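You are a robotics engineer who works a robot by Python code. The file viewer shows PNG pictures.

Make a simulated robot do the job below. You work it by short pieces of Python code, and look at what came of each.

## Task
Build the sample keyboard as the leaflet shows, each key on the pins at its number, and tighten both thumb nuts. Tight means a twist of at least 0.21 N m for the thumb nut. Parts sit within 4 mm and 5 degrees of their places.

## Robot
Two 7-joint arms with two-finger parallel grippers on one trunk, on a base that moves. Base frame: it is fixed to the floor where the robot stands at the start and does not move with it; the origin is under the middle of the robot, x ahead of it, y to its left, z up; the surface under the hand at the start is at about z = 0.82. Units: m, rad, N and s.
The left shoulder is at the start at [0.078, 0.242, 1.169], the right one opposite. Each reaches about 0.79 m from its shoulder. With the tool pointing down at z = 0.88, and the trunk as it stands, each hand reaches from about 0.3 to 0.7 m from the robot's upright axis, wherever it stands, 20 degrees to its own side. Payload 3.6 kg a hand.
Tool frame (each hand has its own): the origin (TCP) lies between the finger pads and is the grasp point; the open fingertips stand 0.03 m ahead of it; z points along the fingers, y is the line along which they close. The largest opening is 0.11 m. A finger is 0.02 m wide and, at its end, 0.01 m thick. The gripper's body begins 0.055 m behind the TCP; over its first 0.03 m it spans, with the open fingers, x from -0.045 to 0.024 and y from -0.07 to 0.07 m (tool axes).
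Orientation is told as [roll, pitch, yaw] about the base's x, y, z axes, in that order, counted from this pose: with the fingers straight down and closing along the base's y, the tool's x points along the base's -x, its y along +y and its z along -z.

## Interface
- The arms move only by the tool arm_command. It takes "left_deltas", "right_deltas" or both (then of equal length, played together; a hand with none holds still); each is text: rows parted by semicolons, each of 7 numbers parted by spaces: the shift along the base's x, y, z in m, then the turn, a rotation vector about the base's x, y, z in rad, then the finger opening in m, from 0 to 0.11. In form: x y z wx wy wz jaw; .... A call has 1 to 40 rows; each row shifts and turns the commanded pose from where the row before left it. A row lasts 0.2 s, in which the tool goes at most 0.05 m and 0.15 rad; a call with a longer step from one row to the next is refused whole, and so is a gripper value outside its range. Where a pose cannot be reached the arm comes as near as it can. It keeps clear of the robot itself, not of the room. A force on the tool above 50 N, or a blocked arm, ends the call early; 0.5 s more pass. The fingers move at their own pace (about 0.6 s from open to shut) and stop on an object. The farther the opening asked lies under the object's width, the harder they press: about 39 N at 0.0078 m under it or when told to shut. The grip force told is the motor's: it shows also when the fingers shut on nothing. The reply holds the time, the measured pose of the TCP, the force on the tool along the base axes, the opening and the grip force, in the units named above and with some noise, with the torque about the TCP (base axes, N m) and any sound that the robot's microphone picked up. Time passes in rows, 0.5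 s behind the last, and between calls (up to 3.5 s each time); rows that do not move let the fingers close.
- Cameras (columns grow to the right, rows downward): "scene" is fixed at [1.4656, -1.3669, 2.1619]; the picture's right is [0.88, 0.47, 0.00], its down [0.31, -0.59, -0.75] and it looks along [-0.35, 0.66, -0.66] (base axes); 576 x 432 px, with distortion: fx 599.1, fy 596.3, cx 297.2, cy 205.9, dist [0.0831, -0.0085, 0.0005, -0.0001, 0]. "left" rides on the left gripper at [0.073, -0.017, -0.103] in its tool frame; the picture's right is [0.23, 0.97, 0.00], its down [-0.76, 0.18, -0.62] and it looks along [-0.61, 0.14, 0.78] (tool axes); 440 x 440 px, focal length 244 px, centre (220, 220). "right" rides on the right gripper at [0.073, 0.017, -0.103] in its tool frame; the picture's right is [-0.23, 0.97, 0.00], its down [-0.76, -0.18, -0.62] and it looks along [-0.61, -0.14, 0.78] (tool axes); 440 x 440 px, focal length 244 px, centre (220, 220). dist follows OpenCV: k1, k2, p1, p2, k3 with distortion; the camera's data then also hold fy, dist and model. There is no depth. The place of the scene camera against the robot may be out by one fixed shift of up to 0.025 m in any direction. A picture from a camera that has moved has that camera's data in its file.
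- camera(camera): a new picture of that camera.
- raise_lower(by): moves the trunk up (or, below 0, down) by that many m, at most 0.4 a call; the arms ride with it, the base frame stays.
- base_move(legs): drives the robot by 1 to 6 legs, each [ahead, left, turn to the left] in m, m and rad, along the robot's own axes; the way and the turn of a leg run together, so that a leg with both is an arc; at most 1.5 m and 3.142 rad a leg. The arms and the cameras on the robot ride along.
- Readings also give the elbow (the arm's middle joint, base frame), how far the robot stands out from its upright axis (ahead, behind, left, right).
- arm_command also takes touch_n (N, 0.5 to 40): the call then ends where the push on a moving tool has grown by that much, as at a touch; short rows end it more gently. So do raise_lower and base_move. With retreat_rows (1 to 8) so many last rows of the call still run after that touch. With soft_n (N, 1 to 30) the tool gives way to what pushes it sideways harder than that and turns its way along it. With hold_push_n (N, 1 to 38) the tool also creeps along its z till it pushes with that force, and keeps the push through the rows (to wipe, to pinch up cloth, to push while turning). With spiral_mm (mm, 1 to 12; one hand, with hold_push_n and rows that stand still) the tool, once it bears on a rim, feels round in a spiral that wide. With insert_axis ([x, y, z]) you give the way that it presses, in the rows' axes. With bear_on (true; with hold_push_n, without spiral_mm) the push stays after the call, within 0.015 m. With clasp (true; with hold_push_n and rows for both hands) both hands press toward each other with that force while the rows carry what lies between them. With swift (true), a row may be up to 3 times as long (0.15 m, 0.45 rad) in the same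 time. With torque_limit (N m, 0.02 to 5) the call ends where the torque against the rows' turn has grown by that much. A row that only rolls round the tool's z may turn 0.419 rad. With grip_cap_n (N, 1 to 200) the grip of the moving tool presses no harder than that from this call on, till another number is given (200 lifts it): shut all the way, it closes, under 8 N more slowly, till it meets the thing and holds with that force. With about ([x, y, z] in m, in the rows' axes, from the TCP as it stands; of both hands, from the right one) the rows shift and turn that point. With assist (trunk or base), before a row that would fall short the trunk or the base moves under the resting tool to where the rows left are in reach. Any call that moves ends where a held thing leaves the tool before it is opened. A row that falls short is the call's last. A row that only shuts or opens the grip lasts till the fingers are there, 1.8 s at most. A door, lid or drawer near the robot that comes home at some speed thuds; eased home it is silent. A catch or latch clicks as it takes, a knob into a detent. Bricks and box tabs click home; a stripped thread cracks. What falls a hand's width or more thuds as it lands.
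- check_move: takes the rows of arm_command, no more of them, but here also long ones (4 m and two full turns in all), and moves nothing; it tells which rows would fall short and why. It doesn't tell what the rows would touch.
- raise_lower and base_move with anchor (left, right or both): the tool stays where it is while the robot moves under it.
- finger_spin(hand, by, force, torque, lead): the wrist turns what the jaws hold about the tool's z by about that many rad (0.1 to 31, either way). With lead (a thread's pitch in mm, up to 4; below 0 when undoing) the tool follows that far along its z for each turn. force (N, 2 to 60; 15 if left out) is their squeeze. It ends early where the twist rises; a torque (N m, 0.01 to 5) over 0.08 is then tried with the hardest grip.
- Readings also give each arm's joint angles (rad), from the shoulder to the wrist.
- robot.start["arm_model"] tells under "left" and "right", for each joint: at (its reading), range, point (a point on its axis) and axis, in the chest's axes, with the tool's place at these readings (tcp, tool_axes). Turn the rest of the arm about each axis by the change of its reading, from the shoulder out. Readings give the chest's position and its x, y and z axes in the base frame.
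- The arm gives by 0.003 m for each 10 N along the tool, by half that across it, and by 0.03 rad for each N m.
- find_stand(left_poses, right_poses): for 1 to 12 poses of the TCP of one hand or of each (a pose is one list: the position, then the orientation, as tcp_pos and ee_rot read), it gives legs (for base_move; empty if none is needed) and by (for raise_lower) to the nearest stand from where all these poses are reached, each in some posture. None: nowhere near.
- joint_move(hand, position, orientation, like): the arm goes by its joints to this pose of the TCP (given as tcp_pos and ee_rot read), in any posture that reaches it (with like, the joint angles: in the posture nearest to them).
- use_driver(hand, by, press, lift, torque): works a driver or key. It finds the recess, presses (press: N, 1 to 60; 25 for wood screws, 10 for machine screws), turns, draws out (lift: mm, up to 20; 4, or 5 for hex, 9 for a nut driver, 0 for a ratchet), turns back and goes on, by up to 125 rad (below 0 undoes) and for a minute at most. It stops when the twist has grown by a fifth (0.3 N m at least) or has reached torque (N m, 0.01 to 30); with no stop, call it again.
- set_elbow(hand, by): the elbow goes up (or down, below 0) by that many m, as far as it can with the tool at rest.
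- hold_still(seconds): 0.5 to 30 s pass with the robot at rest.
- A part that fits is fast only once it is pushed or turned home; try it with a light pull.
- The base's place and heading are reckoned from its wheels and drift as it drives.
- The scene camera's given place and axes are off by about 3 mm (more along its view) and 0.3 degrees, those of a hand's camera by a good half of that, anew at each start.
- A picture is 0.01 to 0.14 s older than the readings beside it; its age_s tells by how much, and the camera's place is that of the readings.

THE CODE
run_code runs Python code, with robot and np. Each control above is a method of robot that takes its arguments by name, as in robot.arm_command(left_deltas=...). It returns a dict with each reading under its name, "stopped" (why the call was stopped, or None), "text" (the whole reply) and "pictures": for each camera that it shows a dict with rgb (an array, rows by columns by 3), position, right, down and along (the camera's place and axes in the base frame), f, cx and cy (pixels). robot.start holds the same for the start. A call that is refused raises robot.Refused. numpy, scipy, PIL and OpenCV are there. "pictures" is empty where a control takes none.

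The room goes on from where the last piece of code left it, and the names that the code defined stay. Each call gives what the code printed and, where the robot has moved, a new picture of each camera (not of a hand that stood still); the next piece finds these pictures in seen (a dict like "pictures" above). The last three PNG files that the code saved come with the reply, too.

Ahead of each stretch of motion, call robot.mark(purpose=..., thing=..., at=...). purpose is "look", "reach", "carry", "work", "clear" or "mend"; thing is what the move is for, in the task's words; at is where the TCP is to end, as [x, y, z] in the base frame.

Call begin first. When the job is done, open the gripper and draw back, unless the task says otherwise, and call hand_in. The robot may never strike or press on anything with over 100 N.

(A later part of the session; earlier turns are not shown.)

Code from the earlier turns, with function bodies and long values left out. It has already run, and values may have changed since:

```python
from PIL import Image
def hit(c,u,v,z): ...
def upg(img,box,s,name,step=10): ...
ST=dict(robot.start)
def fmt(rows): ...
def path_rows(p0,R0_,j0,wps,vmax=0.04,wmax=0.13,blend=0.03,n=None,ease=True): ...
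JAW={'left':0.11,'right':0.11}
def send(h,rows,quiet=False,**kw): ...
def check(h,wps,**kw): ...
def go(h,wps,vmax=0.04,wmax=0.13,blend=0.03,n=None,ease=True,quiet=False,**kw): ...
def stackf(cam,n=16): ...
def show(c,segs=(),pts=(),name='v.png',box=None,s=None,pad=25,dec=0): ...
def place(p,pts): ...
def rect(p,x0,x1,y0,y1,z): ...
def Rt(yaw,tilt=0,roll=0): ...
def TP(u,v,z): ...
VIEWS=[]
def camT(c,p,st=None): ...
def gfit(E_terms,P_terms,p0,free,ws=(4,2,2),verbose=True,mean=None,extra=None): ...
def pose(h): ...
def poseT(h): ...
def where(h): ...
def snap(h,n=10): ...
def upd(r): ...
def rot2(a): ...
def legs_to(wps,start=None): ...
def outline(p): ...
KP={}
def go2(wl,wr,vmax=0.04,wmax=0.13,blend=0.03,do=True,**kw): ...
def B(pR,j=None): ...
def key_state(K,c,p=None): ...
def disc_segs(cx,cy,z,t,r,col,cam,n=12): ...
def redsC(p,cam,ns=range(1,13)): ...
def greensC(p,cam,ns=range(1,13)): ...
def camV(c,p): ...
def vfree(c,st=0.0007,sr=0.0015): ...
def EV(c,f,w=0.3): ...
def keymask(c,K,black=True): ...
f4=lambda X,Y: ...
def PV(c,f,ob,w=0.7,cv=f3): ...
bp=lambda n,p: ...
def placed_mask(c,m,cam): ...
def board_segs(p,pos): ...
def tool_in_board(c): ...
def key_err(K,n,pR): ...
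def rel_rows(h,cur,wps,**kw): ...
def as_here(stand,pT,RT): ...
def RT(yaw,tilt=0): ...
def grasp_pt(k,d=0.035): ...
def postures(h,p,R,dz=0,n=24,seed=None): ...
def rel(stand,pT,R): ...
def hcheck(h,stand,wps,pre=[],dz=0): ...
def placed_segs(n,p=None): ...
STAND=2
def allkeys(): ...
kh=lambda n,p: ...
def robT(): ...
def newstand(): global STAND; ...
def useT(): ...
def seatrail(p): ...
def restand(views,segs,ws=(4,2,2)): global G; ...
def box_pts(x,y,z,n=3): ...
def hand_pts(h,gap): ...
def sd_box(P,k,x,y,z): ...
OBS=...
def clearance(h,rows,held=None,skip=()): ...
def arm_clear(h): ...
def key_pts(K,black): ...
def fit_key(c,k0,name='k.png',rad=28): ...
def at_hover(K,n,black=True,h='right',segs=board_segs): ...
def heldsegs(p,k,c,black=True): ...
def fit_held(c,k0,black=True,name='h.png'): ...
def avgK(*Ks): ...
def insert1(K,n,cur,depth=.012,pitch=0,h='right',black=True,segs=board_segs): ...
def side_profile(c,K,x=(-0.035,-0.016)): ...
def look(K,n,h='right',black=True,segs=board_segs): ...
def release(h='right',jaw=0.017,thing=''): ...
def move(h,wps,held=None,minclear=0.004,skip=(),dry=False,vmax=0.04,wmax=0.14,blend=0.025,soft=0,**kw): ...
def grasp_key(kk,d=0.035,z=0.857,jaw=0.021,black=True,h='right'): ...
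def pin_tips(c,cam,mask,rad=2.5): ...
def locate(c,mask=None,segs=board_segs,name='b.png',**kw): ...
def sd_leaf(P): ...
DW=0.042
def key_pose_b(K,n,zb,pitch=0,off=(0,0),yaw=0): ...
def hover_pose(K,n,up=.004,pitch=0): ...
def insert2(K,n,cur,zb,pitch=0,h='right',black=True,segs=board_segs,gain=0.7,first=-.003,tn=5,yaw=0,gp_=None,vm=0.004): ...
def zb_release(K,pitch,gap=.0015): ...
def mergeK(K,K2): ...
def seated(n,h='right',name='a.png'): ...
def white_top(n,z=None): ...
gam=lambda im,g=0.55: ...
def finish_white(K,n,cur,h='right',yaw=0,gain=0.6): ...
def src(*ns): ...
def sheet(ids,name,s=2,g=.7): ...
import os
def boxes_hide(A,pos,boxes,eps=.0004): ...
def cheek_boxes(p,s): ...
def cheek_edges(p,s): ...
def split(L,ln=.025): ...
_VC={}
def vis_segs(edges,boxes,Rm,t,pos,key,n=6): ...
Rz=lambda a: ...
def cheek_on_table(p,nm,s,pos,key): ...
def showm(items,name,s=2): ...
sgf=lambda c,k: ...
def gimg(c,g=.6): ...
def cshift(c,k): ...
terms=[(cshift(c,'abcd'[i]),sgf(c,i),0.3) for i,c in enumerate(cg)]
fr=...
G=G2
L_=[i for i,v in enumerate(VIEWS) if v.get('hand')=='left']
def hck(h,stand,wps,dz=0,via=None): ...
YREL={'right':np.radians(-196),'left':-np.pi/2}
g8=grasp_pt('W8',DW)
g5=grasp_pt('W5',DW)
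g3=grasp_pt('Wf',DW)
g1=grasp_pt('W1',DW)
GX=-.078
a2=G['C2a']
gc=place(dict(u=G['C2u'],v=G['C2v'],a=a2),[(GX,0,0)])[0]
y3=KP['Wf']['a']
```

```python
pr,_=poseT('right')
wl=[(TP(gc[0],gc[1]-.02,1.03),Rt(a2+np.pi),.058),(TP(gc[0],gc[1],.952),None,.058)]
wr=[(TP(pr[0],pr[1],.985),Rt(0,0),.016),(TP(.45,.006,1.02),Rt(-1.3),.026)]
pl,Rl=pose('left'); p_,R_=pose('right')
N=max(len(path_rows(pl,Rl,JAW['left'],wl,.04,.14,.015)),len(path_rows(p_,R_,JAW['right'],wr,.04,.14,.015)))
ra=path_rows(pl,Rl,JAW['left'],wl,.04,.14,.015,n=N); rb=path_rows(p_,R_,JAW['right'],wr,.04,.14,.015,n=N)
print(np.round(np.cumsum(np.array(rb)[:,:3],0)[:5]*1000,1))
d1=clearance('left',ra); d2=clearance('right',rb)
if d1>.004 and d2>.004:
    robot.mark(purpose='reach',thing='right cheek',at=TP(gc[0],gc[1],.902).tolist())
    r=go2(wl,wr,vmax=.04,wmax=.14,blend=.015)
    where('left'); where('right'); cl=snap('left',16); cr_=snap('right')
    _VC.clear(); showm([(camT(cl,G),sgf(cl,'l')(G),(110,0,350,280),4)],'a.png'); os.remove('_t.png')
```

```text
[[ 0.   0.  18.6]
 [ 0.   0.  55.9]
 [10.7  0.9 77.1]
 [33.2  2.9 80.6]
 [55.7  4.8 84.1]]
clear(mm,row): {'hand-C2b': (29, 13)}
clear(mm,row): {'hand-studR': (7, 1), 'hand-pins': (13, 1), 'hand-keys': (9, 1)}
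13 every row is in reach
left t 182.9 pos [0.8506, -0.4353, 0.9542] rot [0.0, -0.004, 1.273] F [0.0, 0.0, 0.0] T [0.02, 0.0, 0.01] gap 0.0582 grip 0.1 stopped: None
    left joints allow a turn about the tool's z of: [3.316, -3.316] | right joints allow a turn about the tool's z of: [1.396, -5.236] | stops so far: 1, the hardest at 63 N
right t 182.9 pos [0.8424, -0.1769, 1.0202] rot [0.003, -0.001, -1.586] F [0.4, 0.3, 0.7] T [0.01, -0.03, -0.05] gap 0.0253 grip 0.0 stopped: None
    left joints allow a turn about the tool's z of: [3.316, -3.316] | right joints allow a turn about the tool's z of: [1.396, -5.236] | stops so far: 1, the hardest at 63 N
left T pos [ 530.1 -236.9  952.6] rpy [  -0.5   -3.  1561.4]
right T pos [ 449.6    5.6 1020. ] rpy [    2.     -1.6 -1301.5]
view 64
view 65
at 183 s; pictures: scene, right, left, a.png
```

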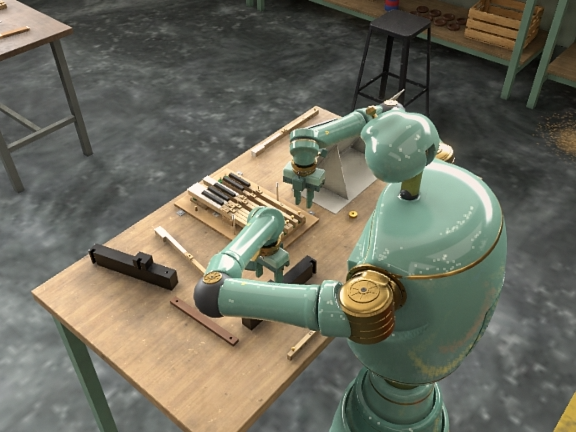

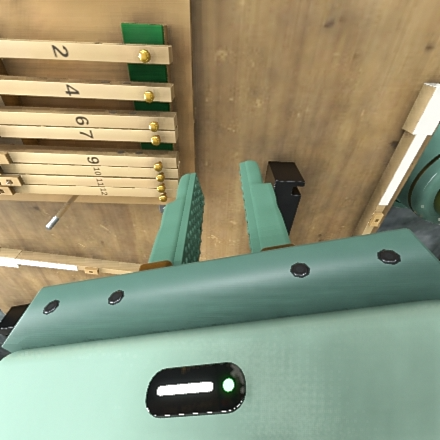

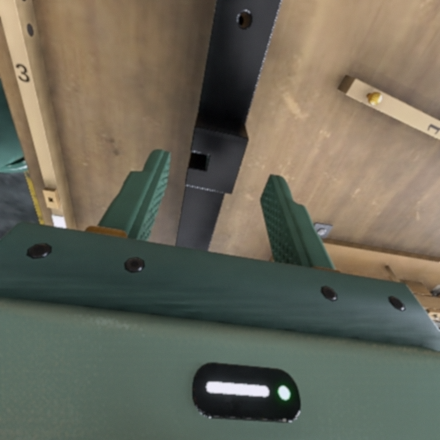

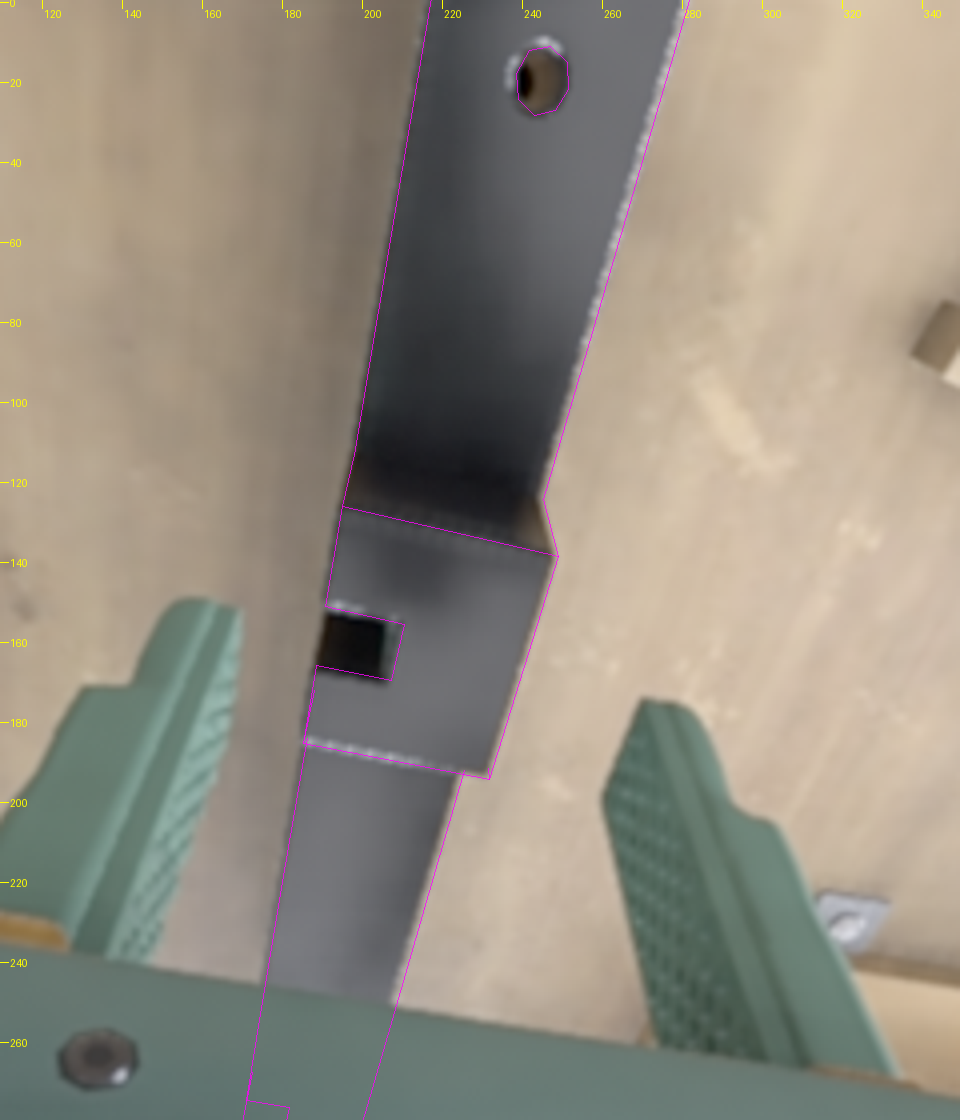

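```python
clg=gimg(cl); G.update({'ee'+ax:0. for ax in 'xyz'})
terms5=terms+[(cshift(clg,'e'),sgf(cl,'l'),0.3)]
fr5={**fr,**{'ee'+ax:.001 for ax in 'xyz'}}
G2=gfit(terms5,[],G,fr5,ws=(3,2,2),mean={k:0. for k in fr5 if k[0]=='e'}); G=G2
kc=dict(u=G['C2u']-G['eex'],v=G['C2v']-G['eey'],a=G['C2a']); gc=place(kc,[(GX,0,0)])[0]; print(gc,kc)
r=go('left',[(TP(gc[0],gc[1],.930),Rt(kc['a']+np.pi),.052),(TP(gc[0],gc[1],.902-G['eez']),None,.048)],vmax=.008,blend=.002,ease=False,touch_n=5)
where('left'); cl2=snap('left',16)
showm([(camT(cl2,G),sgf(cl2,'l2')(G),(110,0,350,280),4)],'a.png'); os.remove('_t.png')
```

```text
C2u 530.26±0.46, C2v -313.62±0.57, C2a -1582.58±0.86, cf -257.70±0.71, cr 18.97±0.16, cw 17.36±0.06, cy_ 0.39±0.15, ch 54.58±0.22, cb0 -99.15±0.48, cb1 -55.98±0.26, cbh 85.40±0.68, cs0 -251.63±0.73, cs1 -240.14±0.74, csd 12.66±0.19, ct0 -83.91±0.47, ct1 -72.86±0.41, ctd 13.34±0.33, chr 3.82±0.10, eax 0.81±0.46, eay -0.34±0.53, eaz -1.26±0.46, ebx 0.57±0.48, eby 0.02±0.53, ebz 1.06±0.47, ecx -0.92±0.44, ecy 0.23±0.56, ecz -1.07±0.44, edx 0.17±0.96, edy 1.13±1.07, edz 1.33±1.53, eex -0.75±0.43, eey -0.15±0.57, eez 1.00±0.64
  n/med: [(246, 0.43), (289, 0.19), (365, 0.33), (183, 0.2), (344, 0.2)]
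[ 0.53192356 -0.23547553  0.        ] {'u': 0.5310045819059654, 'v': -0.3134701208803907, 'a': -1.58257833711311}
left t 185.3 pos [0.853, -0.4324, 0.9019] rot [-0.002, 0.001, 1.263] F [1.1, -0.4, -0.3] T [0.01, -0.02, 0.01] gap 0.0479 grip 0.0 stopped: None
    left joints allow a turn about the tool's z of: [3.142, -2.793] | stops so far: 1, the hardest at 63 N
left T pos [ 531.3 -234.6  901.1] rpy [   0.1    0.9 1555.9]
view 66
at 185 s; pictures: scene, left, a.png
```

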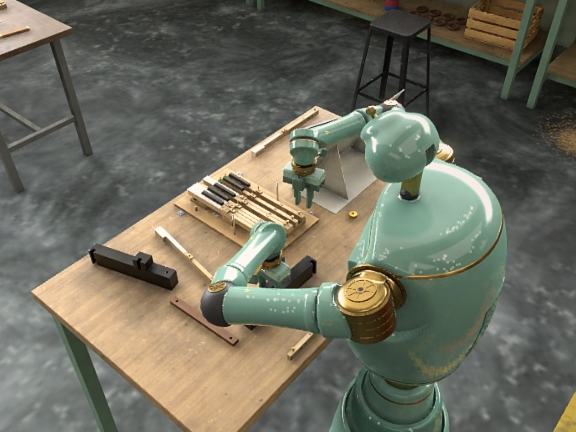

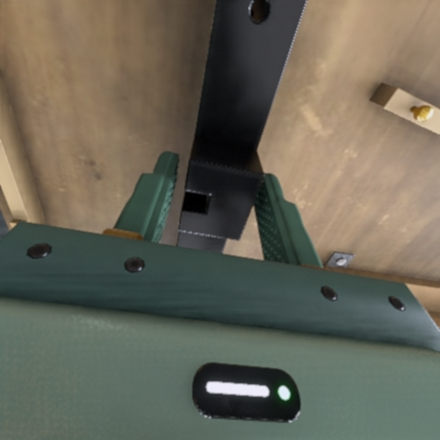

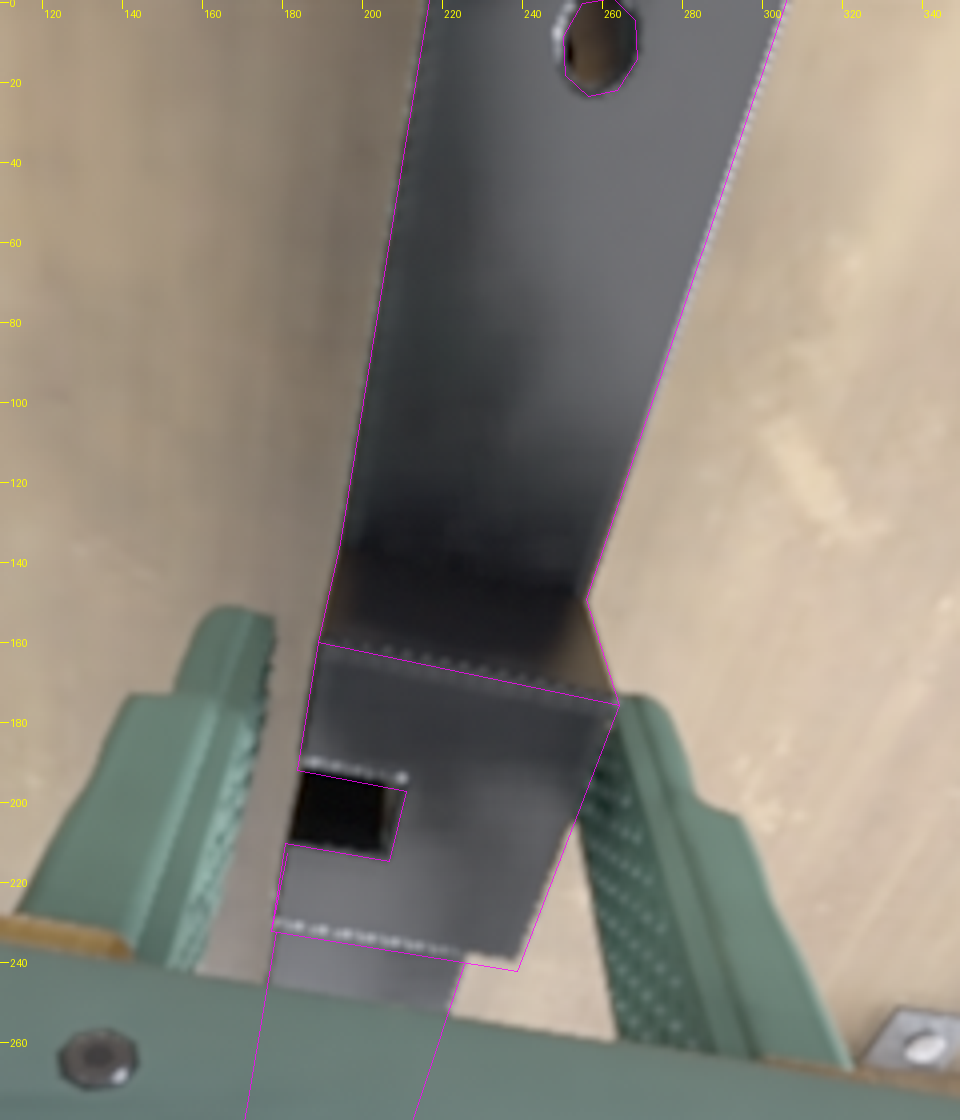

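```python
send('left',[[0,0,0,0,0,0,0.0]]); where('left'); cl3=snap('left',20); pg,Rg=poseT('left')
robot.mark(purpose='carry',thing='right cheek',at=TP(.55,-.45,1.22).tolist())
r=go('left',[(TP(pg[0],pg[1],pg[2]+.05),None,0)],vmax=.02,blend=.002)
where('left'); cl4=snap('left',20)
print(robot.hold_still(seconds=.5)['left_mean force'] if False else '')
ims=[gam(c['flt'],.6)[0:270,150:330] for c in(cl3,cl4)]
d=np.clip(128+3*(gam(cl4['flt'],.6).astype(float)-gam(cl3['flt'],.6))[0:270,150:330],0,255).astype(np.uint8)
Image.fromarray(np.hstack(ims+[d])).resize((540*3,270*3),Image.BICUBIC).save('a.png')
```

```text
left t 186.3 pos [0.8531, -0.4328, 0.9016] rot [-0.002, 0.001, 1.265] F [0.4, -1.6, 1.6] T [-0.03, 0.0, 0.03] gap 0.0358 grip 39.2 stopped: None
    left joints allow a turn about the tool's z of: [3.142, -2.793] | stops so far: 1, the hardest at 63 N
left T pos [ 531.5 -235.   900.9] rpy [   0.2    1.1 1557.5]
view 67
left t 187.6 pos [0.8541, -0.4333, 0.9505] rot [0.0, 0.003, 1.265] F [1.2, 0.2, -2.6] T [-0.08, 0.03, 0.01] gap 0.0358 grip 38.7 stopped: None
    left joints allow a turn about the tool's z of: [3.316, -3.316] | stops so far: 1, the hardest at 63 N
left T pos [ 531.6 -235.5  950. ] rpy [  -0.7    3.8 1556.5]
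view 68
at 188 s; pictures: scene, left, a.png
```

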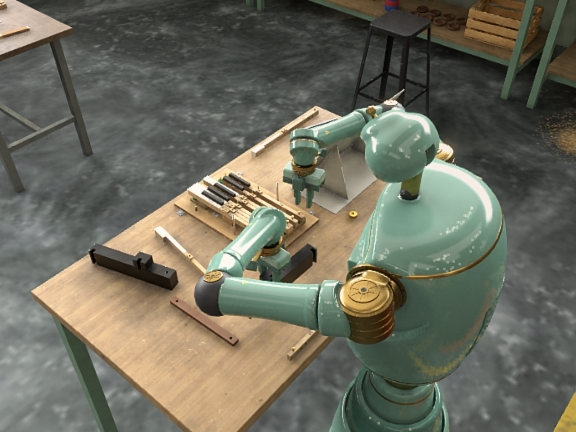

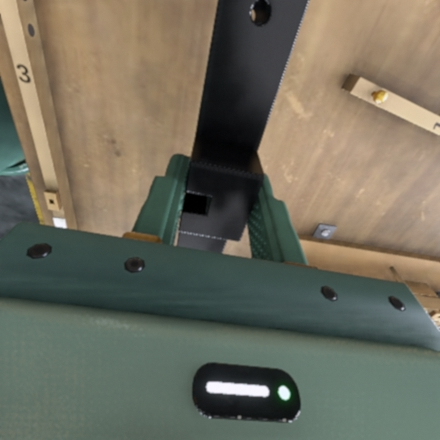

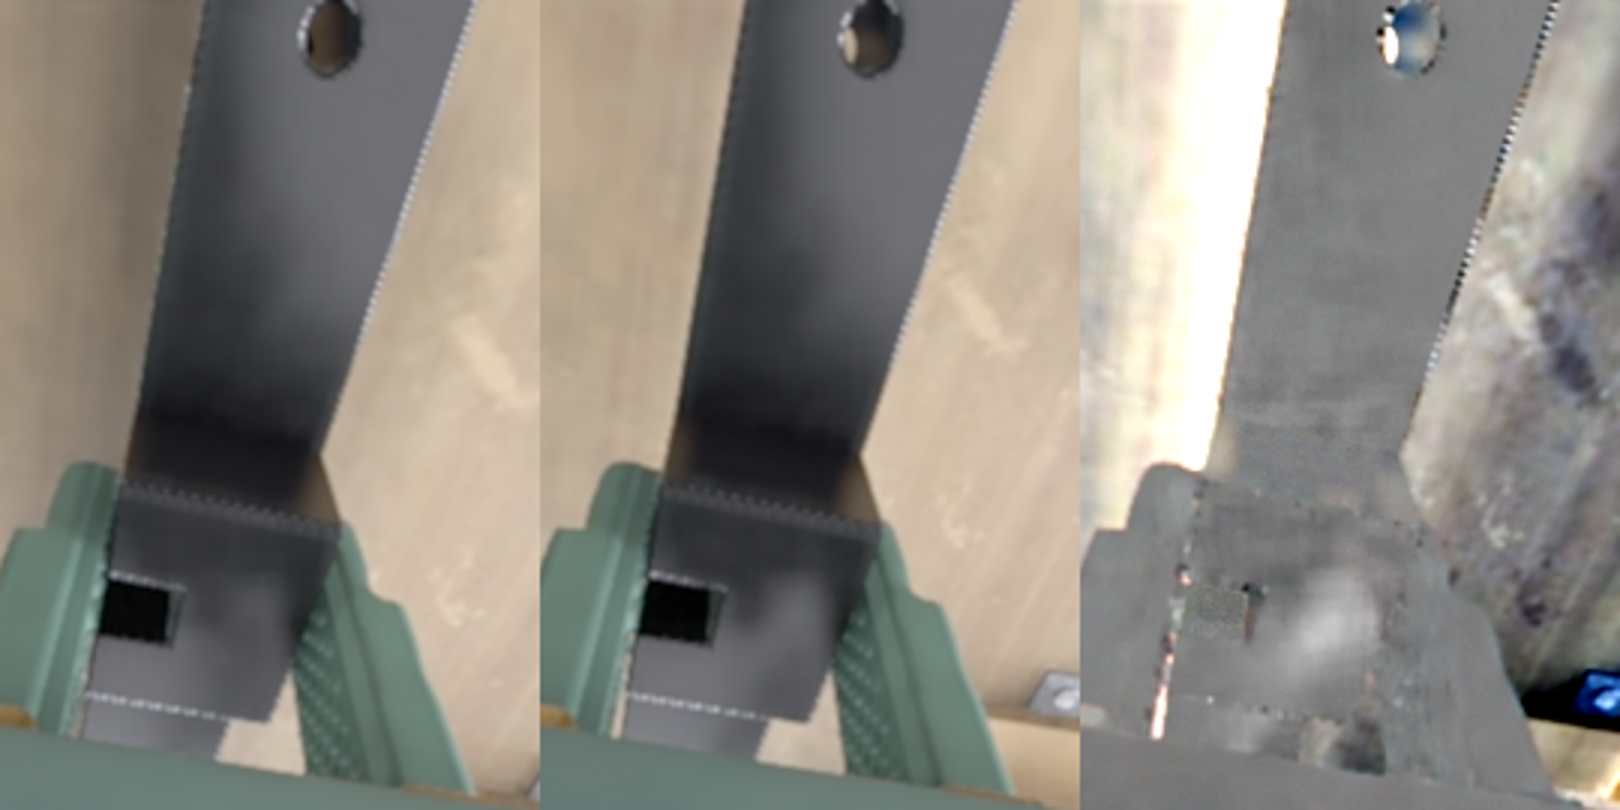

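```python
for k in('C2','C2b'): OBS.pop(k)
def relT(x,y,z,st=None):
    st=robT() if st is None else st; return np.array([*(np.array(st[:2])+rot2(st[2])@np.array([x,y])),z])
CHP=np.array([(x-GX,y,.083-z) for x in np.linspace(-.258,.019,12) for y in(-.0175,.0175) for z in(0,.055)])
pk=relT(.40,.45,1.23); hdg=robT()[2]
r=move('left',[(TP(pg[0]+.01,pg[1]-.06,1.06),None,0),(TP(*pk),Rt(hdg+np.radians(-130)),0)],held=CHP,blend=.04)
if r and not r['stopped']:
    YREL['left']=np.radians(-130)
    robot.mark(purpose='reach',thing='white key 3',at=TP(g3[0],g3[1],.8615).tolist())
    r=upd(robot.base_move(legs=[[-.15,0,0]])); print(r['stopped'],robT()); newstand()
    k={**KP['Wf'],'x0':-.021}
    r=move('right',[(TP(g3[0],g3[1],.94),Rt(k['a']),.028),(TP(g3[0],g3[1],.895),None,.028)],blend=.02)
    where('right'); c=snap('right'); kk=fit_key(c,k)
```

```text
15 rows: every row is in reach
clear(mm,row): {}
left t 191.0 pos [0.8362, -0.8798, 1.2324] rot [0.006, -0.001, 0.858] F [0.4, -0.5, -3.5] T [-0.09, 0.04, 0.01] gap 0.0358 grip 38.8 stopped: None
    left joints allow a turn about the tool's z of: [2.269, -4.189] | stops so far: 1, the hardest at 63 N
elbow [ 0.91 -0.68  1.31] arm axis to leaflet 0.779 q [2.229, 1.316, -1.686, 1.714, 2.836, -2.585, -0.782]
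None [ 1.05802998 -0.08848157 -2.86889708]
9 rows: every row is in reach
clear(mm,row): {}
right t 195.1 pos [1.0164, -0.4202, 0.8941] rot [-0.004, 0.003, -1.86] F [0.1, 0.2, 1.0] T [0.01, 0.01, -0.02] gap 0.0276 grip 0.1 stopped: None
    right joints allow a turn about the tool's z of: [0.349, -6.283] | stops so far: 1, the hardest at 63 N
elbow [0.67 0.11 1.09] arm axis to leaflet 0.273 q [1.108, 0.264, -1.475, 1.754, -2.756, 1.967, 2.646]
right T pos [ 685.5 -175.2  894.3] rpy [   -0.7     1.9 -1572.4]
view 69
k_u 687.60±0.09, k_v -130.22±0.16, k_a -1572.31±1.34, dz -0.53±0.74
  n/med: [(140, 0.1)]
key moved by [2.6 3.7] 0.004
at 195 s; pictures: scene, right, left, k.png
```

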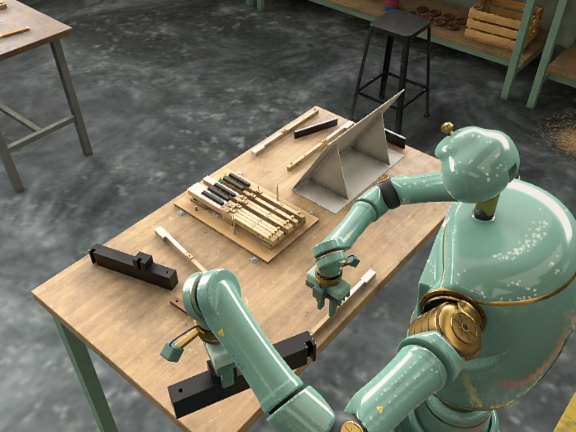

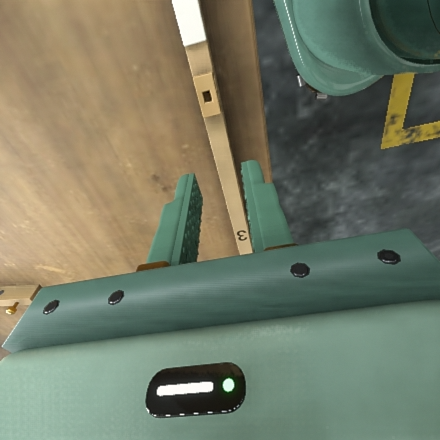

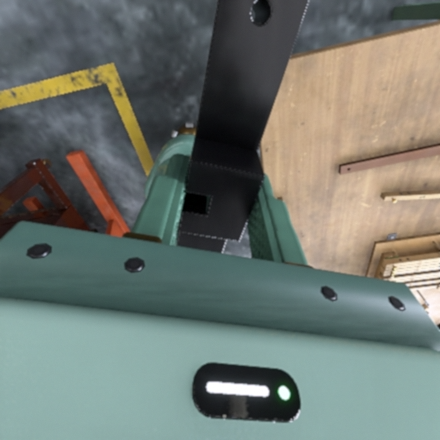

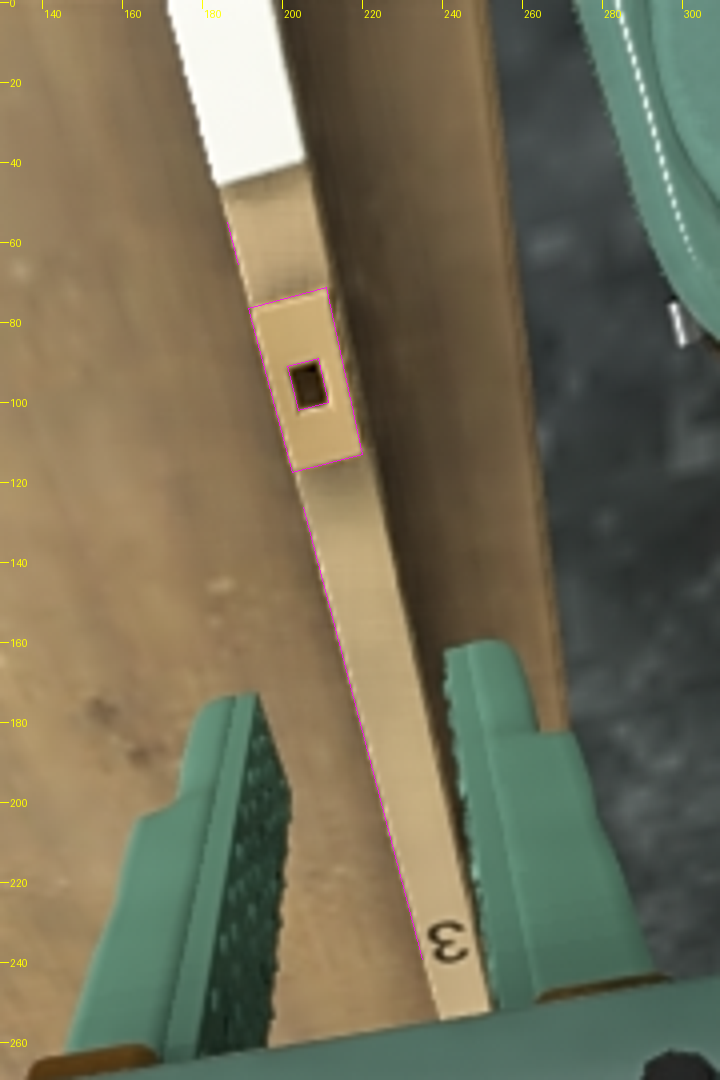

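```python
K=grasp_key(kk,d=DW,z=.8615,jaw=.021,black=False); print(K)
```

```text
right t 197.2 pos [1.0208, -0.4169, 0.8632] rot [-0.004, 0.001, -1.857] F [0.0, 0.6, -0.2] T [-0.02, -0.02, -0.01] gap 0.0212 grip 0.1 stopped: None
    right joints allow a turn about the tool's z of: [0.349, -6.283] | stops so far: 1, the hardest at 63 N
right T pos [ 686.5 -173.4  862.4] rpy [   -3.6     0.6 -1572.4]
right t 197.8 pos [1.0209, -0.417, 0.8633] rot [-0.003, 0.001, -1.857] F [-0.2, -0.3, 0.1] T [0.0, 0.04, -0.01] gap 0.0112 grip 38.9 stopped: None
    right joints allow a turn about the tool's z of: [0.349, -6.283] | stops so far: 1, the hardest at 63 N
view 70
h_x 42.00±0.13, h_y -0.57±0.07, h_z 19.40±0.36, h_a 0.24±1.82, h_e 0.00±0.09
  n/med: [(122, 0.11)]
{'x': 0.04199960784408457, 'y': -0.0005684531860086087, 'z': 0.019395088983290044, 'r': 0, 'p': np.float64(-0.0008900952712458388), 'a': 0.00023588560167912996, 'e': 4.3352908650826255e-06}
at 198 s; pictures: scene, right, a.png
```

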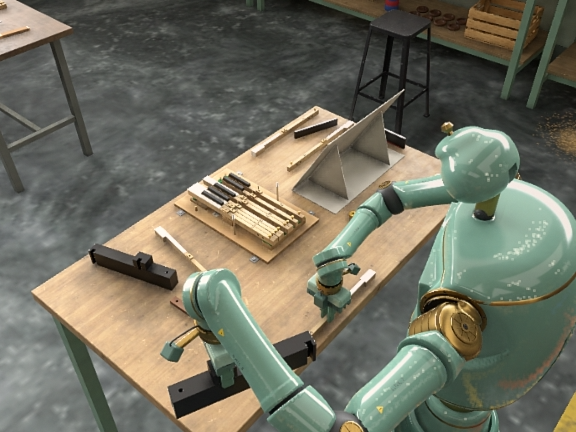

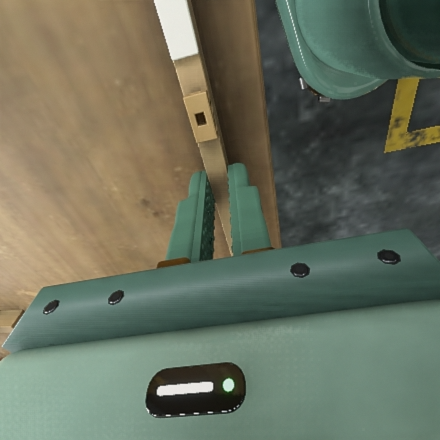

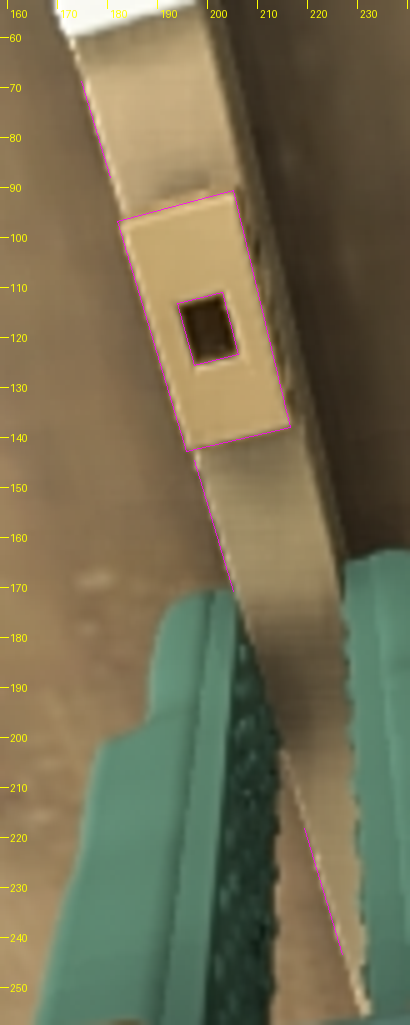

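```python
robot.mark(purpose='carry',thing='white key 3',at=TP(.241,.047,.905).tolist())
pg,Rg=poseT('right'); hdg=robT()[2]; ya=kk['a']
w=[(TP(pg[0],pg[1],.93),None,0),(TP(*relT(.46,-.06,1.04)),Rt(ya+np.radians(75)),0),(TP(*relT(.46,-.2,1.19)),Rt(hdg-np.pi/2),0)]
print(np.degrees((hdg-np.pi/2-ya)%(2*np.pi)))
r=move('right',w,held=key_pts(K,False),blend=.025)
print(ST['right_elbow'],ST['left_elbow'],ST['stands out'])
c=snap('right'); K2=fit_held(c,K,False,name=None)
```

```text
195.71118749655173
28 rows: every row is in reach
clear(mm,row): {}
right t 203.9 pos [0.9423, -0.2351, 1.1892] rot [-0.002, -0.006, 1.549] F [0.0, 0.0, 0.1] T [-0.02, 0.01, 0.0] gap 0.0112 grip 38.3 stopped: None
    right joints allow a turn about the tool's z of: [4.712, -1.745] | stops so far: 1, the hardest at 63 N
elbow [0.67 0.25 1.36] arm axis to leaflet 0.362 q [2.143, 0.716, -1.794, 1.775, -1.841, 1.953, -1.185]
[1.1234, -0.0086, 1.364] [1.2362, -0.974, 1.3056] [0.513, 0.292, 0.599, 0.495]
view 71
h_x 41.54±0.11, h_y -0.74±0.08, h_z 19.70±0.36, h_a 2.99±2.20, h_e -0.29±0.13
  n/med: [(119, 0.23)]
at 204 s; pictures: scene, right
```

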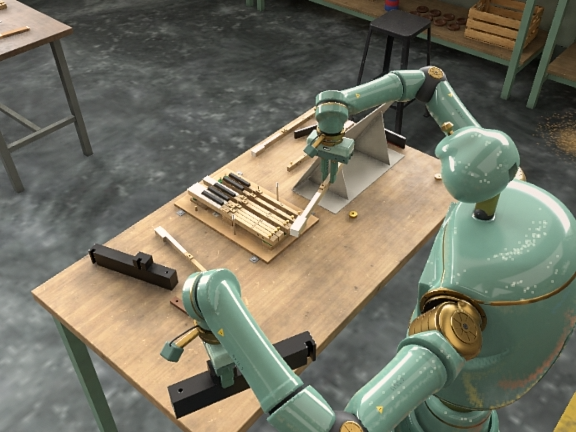

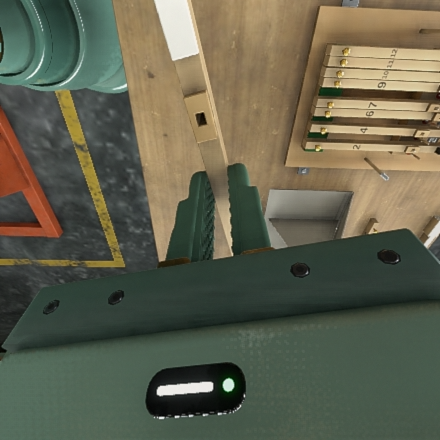

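```python
YREL['right']=-np.pi/2
true0=robT()+[-.002,-.003,0]
lg=legs_to([(1.122,.69,true0[2]),(.735,1.075,-np.pi/2)],true0); print(np.round(lg,3))
r=upd(robot.base_move(legs=lg)); print(r['stopped'],robT(),r['time_s']); newstand()
ca=snap('right',16); cb=snap('left',16); SC4=stackf('scene',12); SC4['stand']=0
sheet([ca['id'],cb['id']],'a.png',g=.8)
```

```text
[[-0.274 -0.735  0.   ]
 [-0.078 -0.581  1.298]]
None [ 0.7652629   1.08553056 -1.61071178] 212.7
view 72
view 73
at 213 s; pictures: scene, right, left, a.png
```

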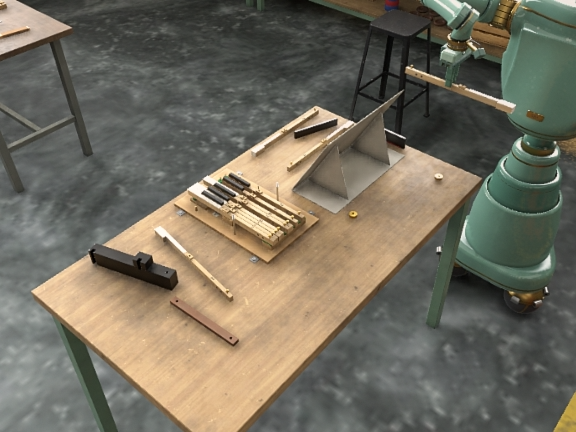

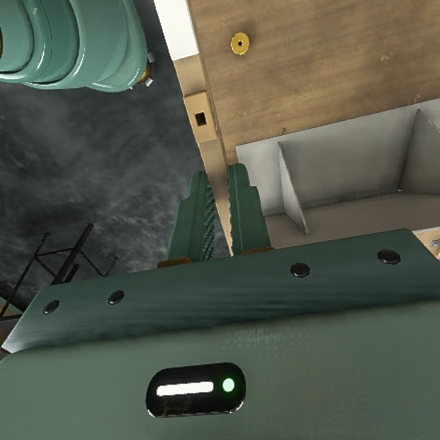

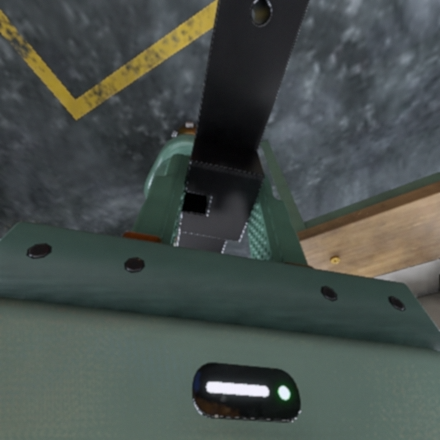

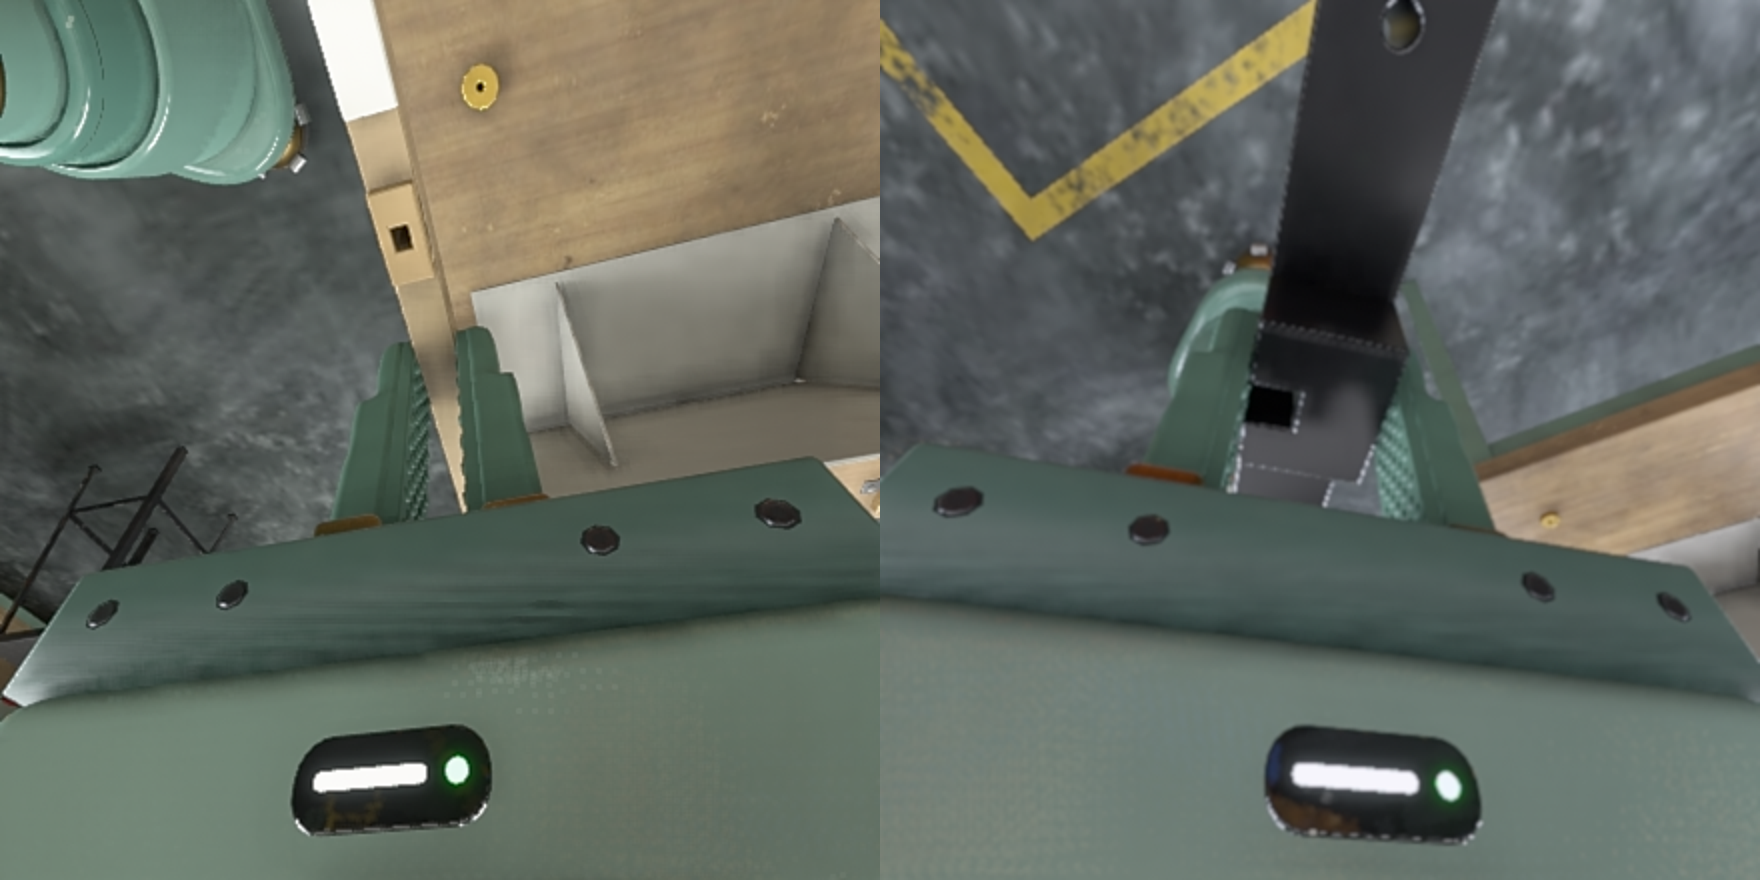

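```python
def set_true(st):
    """make the present odometry pose equal this pose in frame axes"""
    x,y,hd_=ST['robot x, y, heading']; t=(hd_-st[2]+np.pi)%(2*np.pi)-np.pi; o=np.array([x,y])-rot2(t)@np.array(st[:2]); s=str(STAND)
    G['ox'+s],G['oy'+s],G['th'+s]=float(o[0]),float(o[1]),float(t); useT()
set_true((.735,1.075,-np.pi/2))
cam=camT(ca,G); print(hit(cam,239.6,43.3,.829),hit(cam,236,145.5,.82),hit(cam,439,98.5,.82))
scT=camT(SC4,G); print(hit(scT,438.5,176,.829),hit(scT,352.5,213,.829),hit(scT,404,156.5,.82),hit(scT,335,213,.82))
upg(gam(SC4['flt'],.8),(230,80,490,240),6,'s.png',20)
```

```text
[0.58991841 0.57444812 0.829     ] [0.42715803 0.60840216 0.82      ] [0.43434602 0.24014734 0.82      ]
[0.60443127 0.56634452 0.829     ] [0.48696141 0.21695951 0.829     ] [0.44468022 0.59804625 0.82      ] [0.43718061 0.18846192 0.82      ]
at 213 s; pictures: s.png
```

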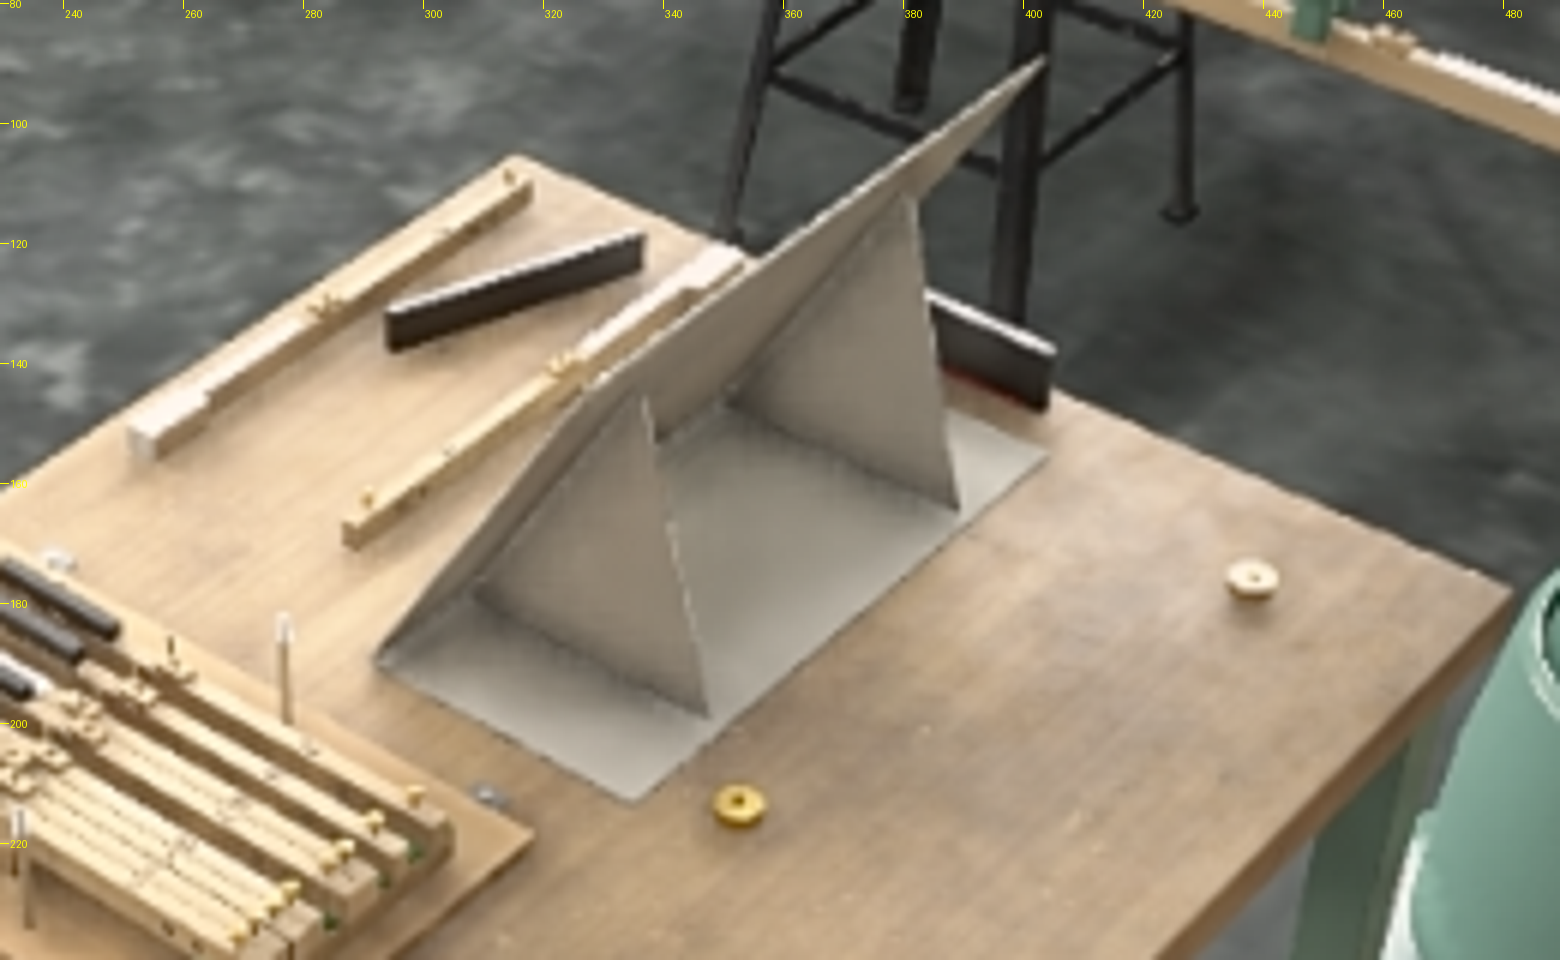

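```python
def rigid2(A,Bp):
    A=np.array(A)[:,:2]; Bp=np.array(Bp)[:,:2]; a=A-A.mean(0); b=Bp-Bp.mean(0); t=np.arctan2((a[:,0]*b[:,1]-a[:,1]*b[:,0]).sum(),(a*b).sum()); return t,Bp.mean(0)-rot2(t)@A.mean(0)
def correct(A,Bp):
    t,o=rigid2(A,Bp); st=robT(); set_true((*(rot2(t)@st[:2]+o),st[2]+t)); print('robot',robT().round(4),'resid',((np.array(A)[:,:2]@rot2(t).T+o-np.array(Bp)[:,:2])*1000).round(1).tolist())
correct([hit(cam,239.6,43.3,.829),hit(cam,236,145.5,.82),hit(cam,417.5,108.5,.82)],[hit(scT,438.2,175.5,.829),hit(scT,404,155.7,.82),hit(scT,347.7,199,.82)])
lg=legs_to([(-.025,1.075,-np.pi/2),(-.425,.67,0),(-.39,.2,.5)]); print(np.round(lg,3))
r=upd(robot.base_move(legs=lg)); print(r['stopped'],robT(),r['time_s']); newstand()
ca=snap('right',16); cb=snap('left',16)
cam=camT(ca,G); show(cam,outline(G)+[s for n_ in('W5','W8') for s in rect(KP[n_],-.174,.205,-.006,.006,.839)],name='a.png',box=(0,0,440,290),s=3)
```

```text
robot [ 0.763   1.0626 -1.6015] resid [[0.5, -1.4], [-1.0, 3.5], [0.5, -2.1]]
[[-0.    -0.788  0.031]
 [ 0.004 -0.632  1.571]
 [-0.083 -0.469  0.5  ]]
None [-0.39647618  0.18861015  0.48053158] 224.2
view 74
view 75
at 224 s; pictures: scene, right, left, a.png
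```

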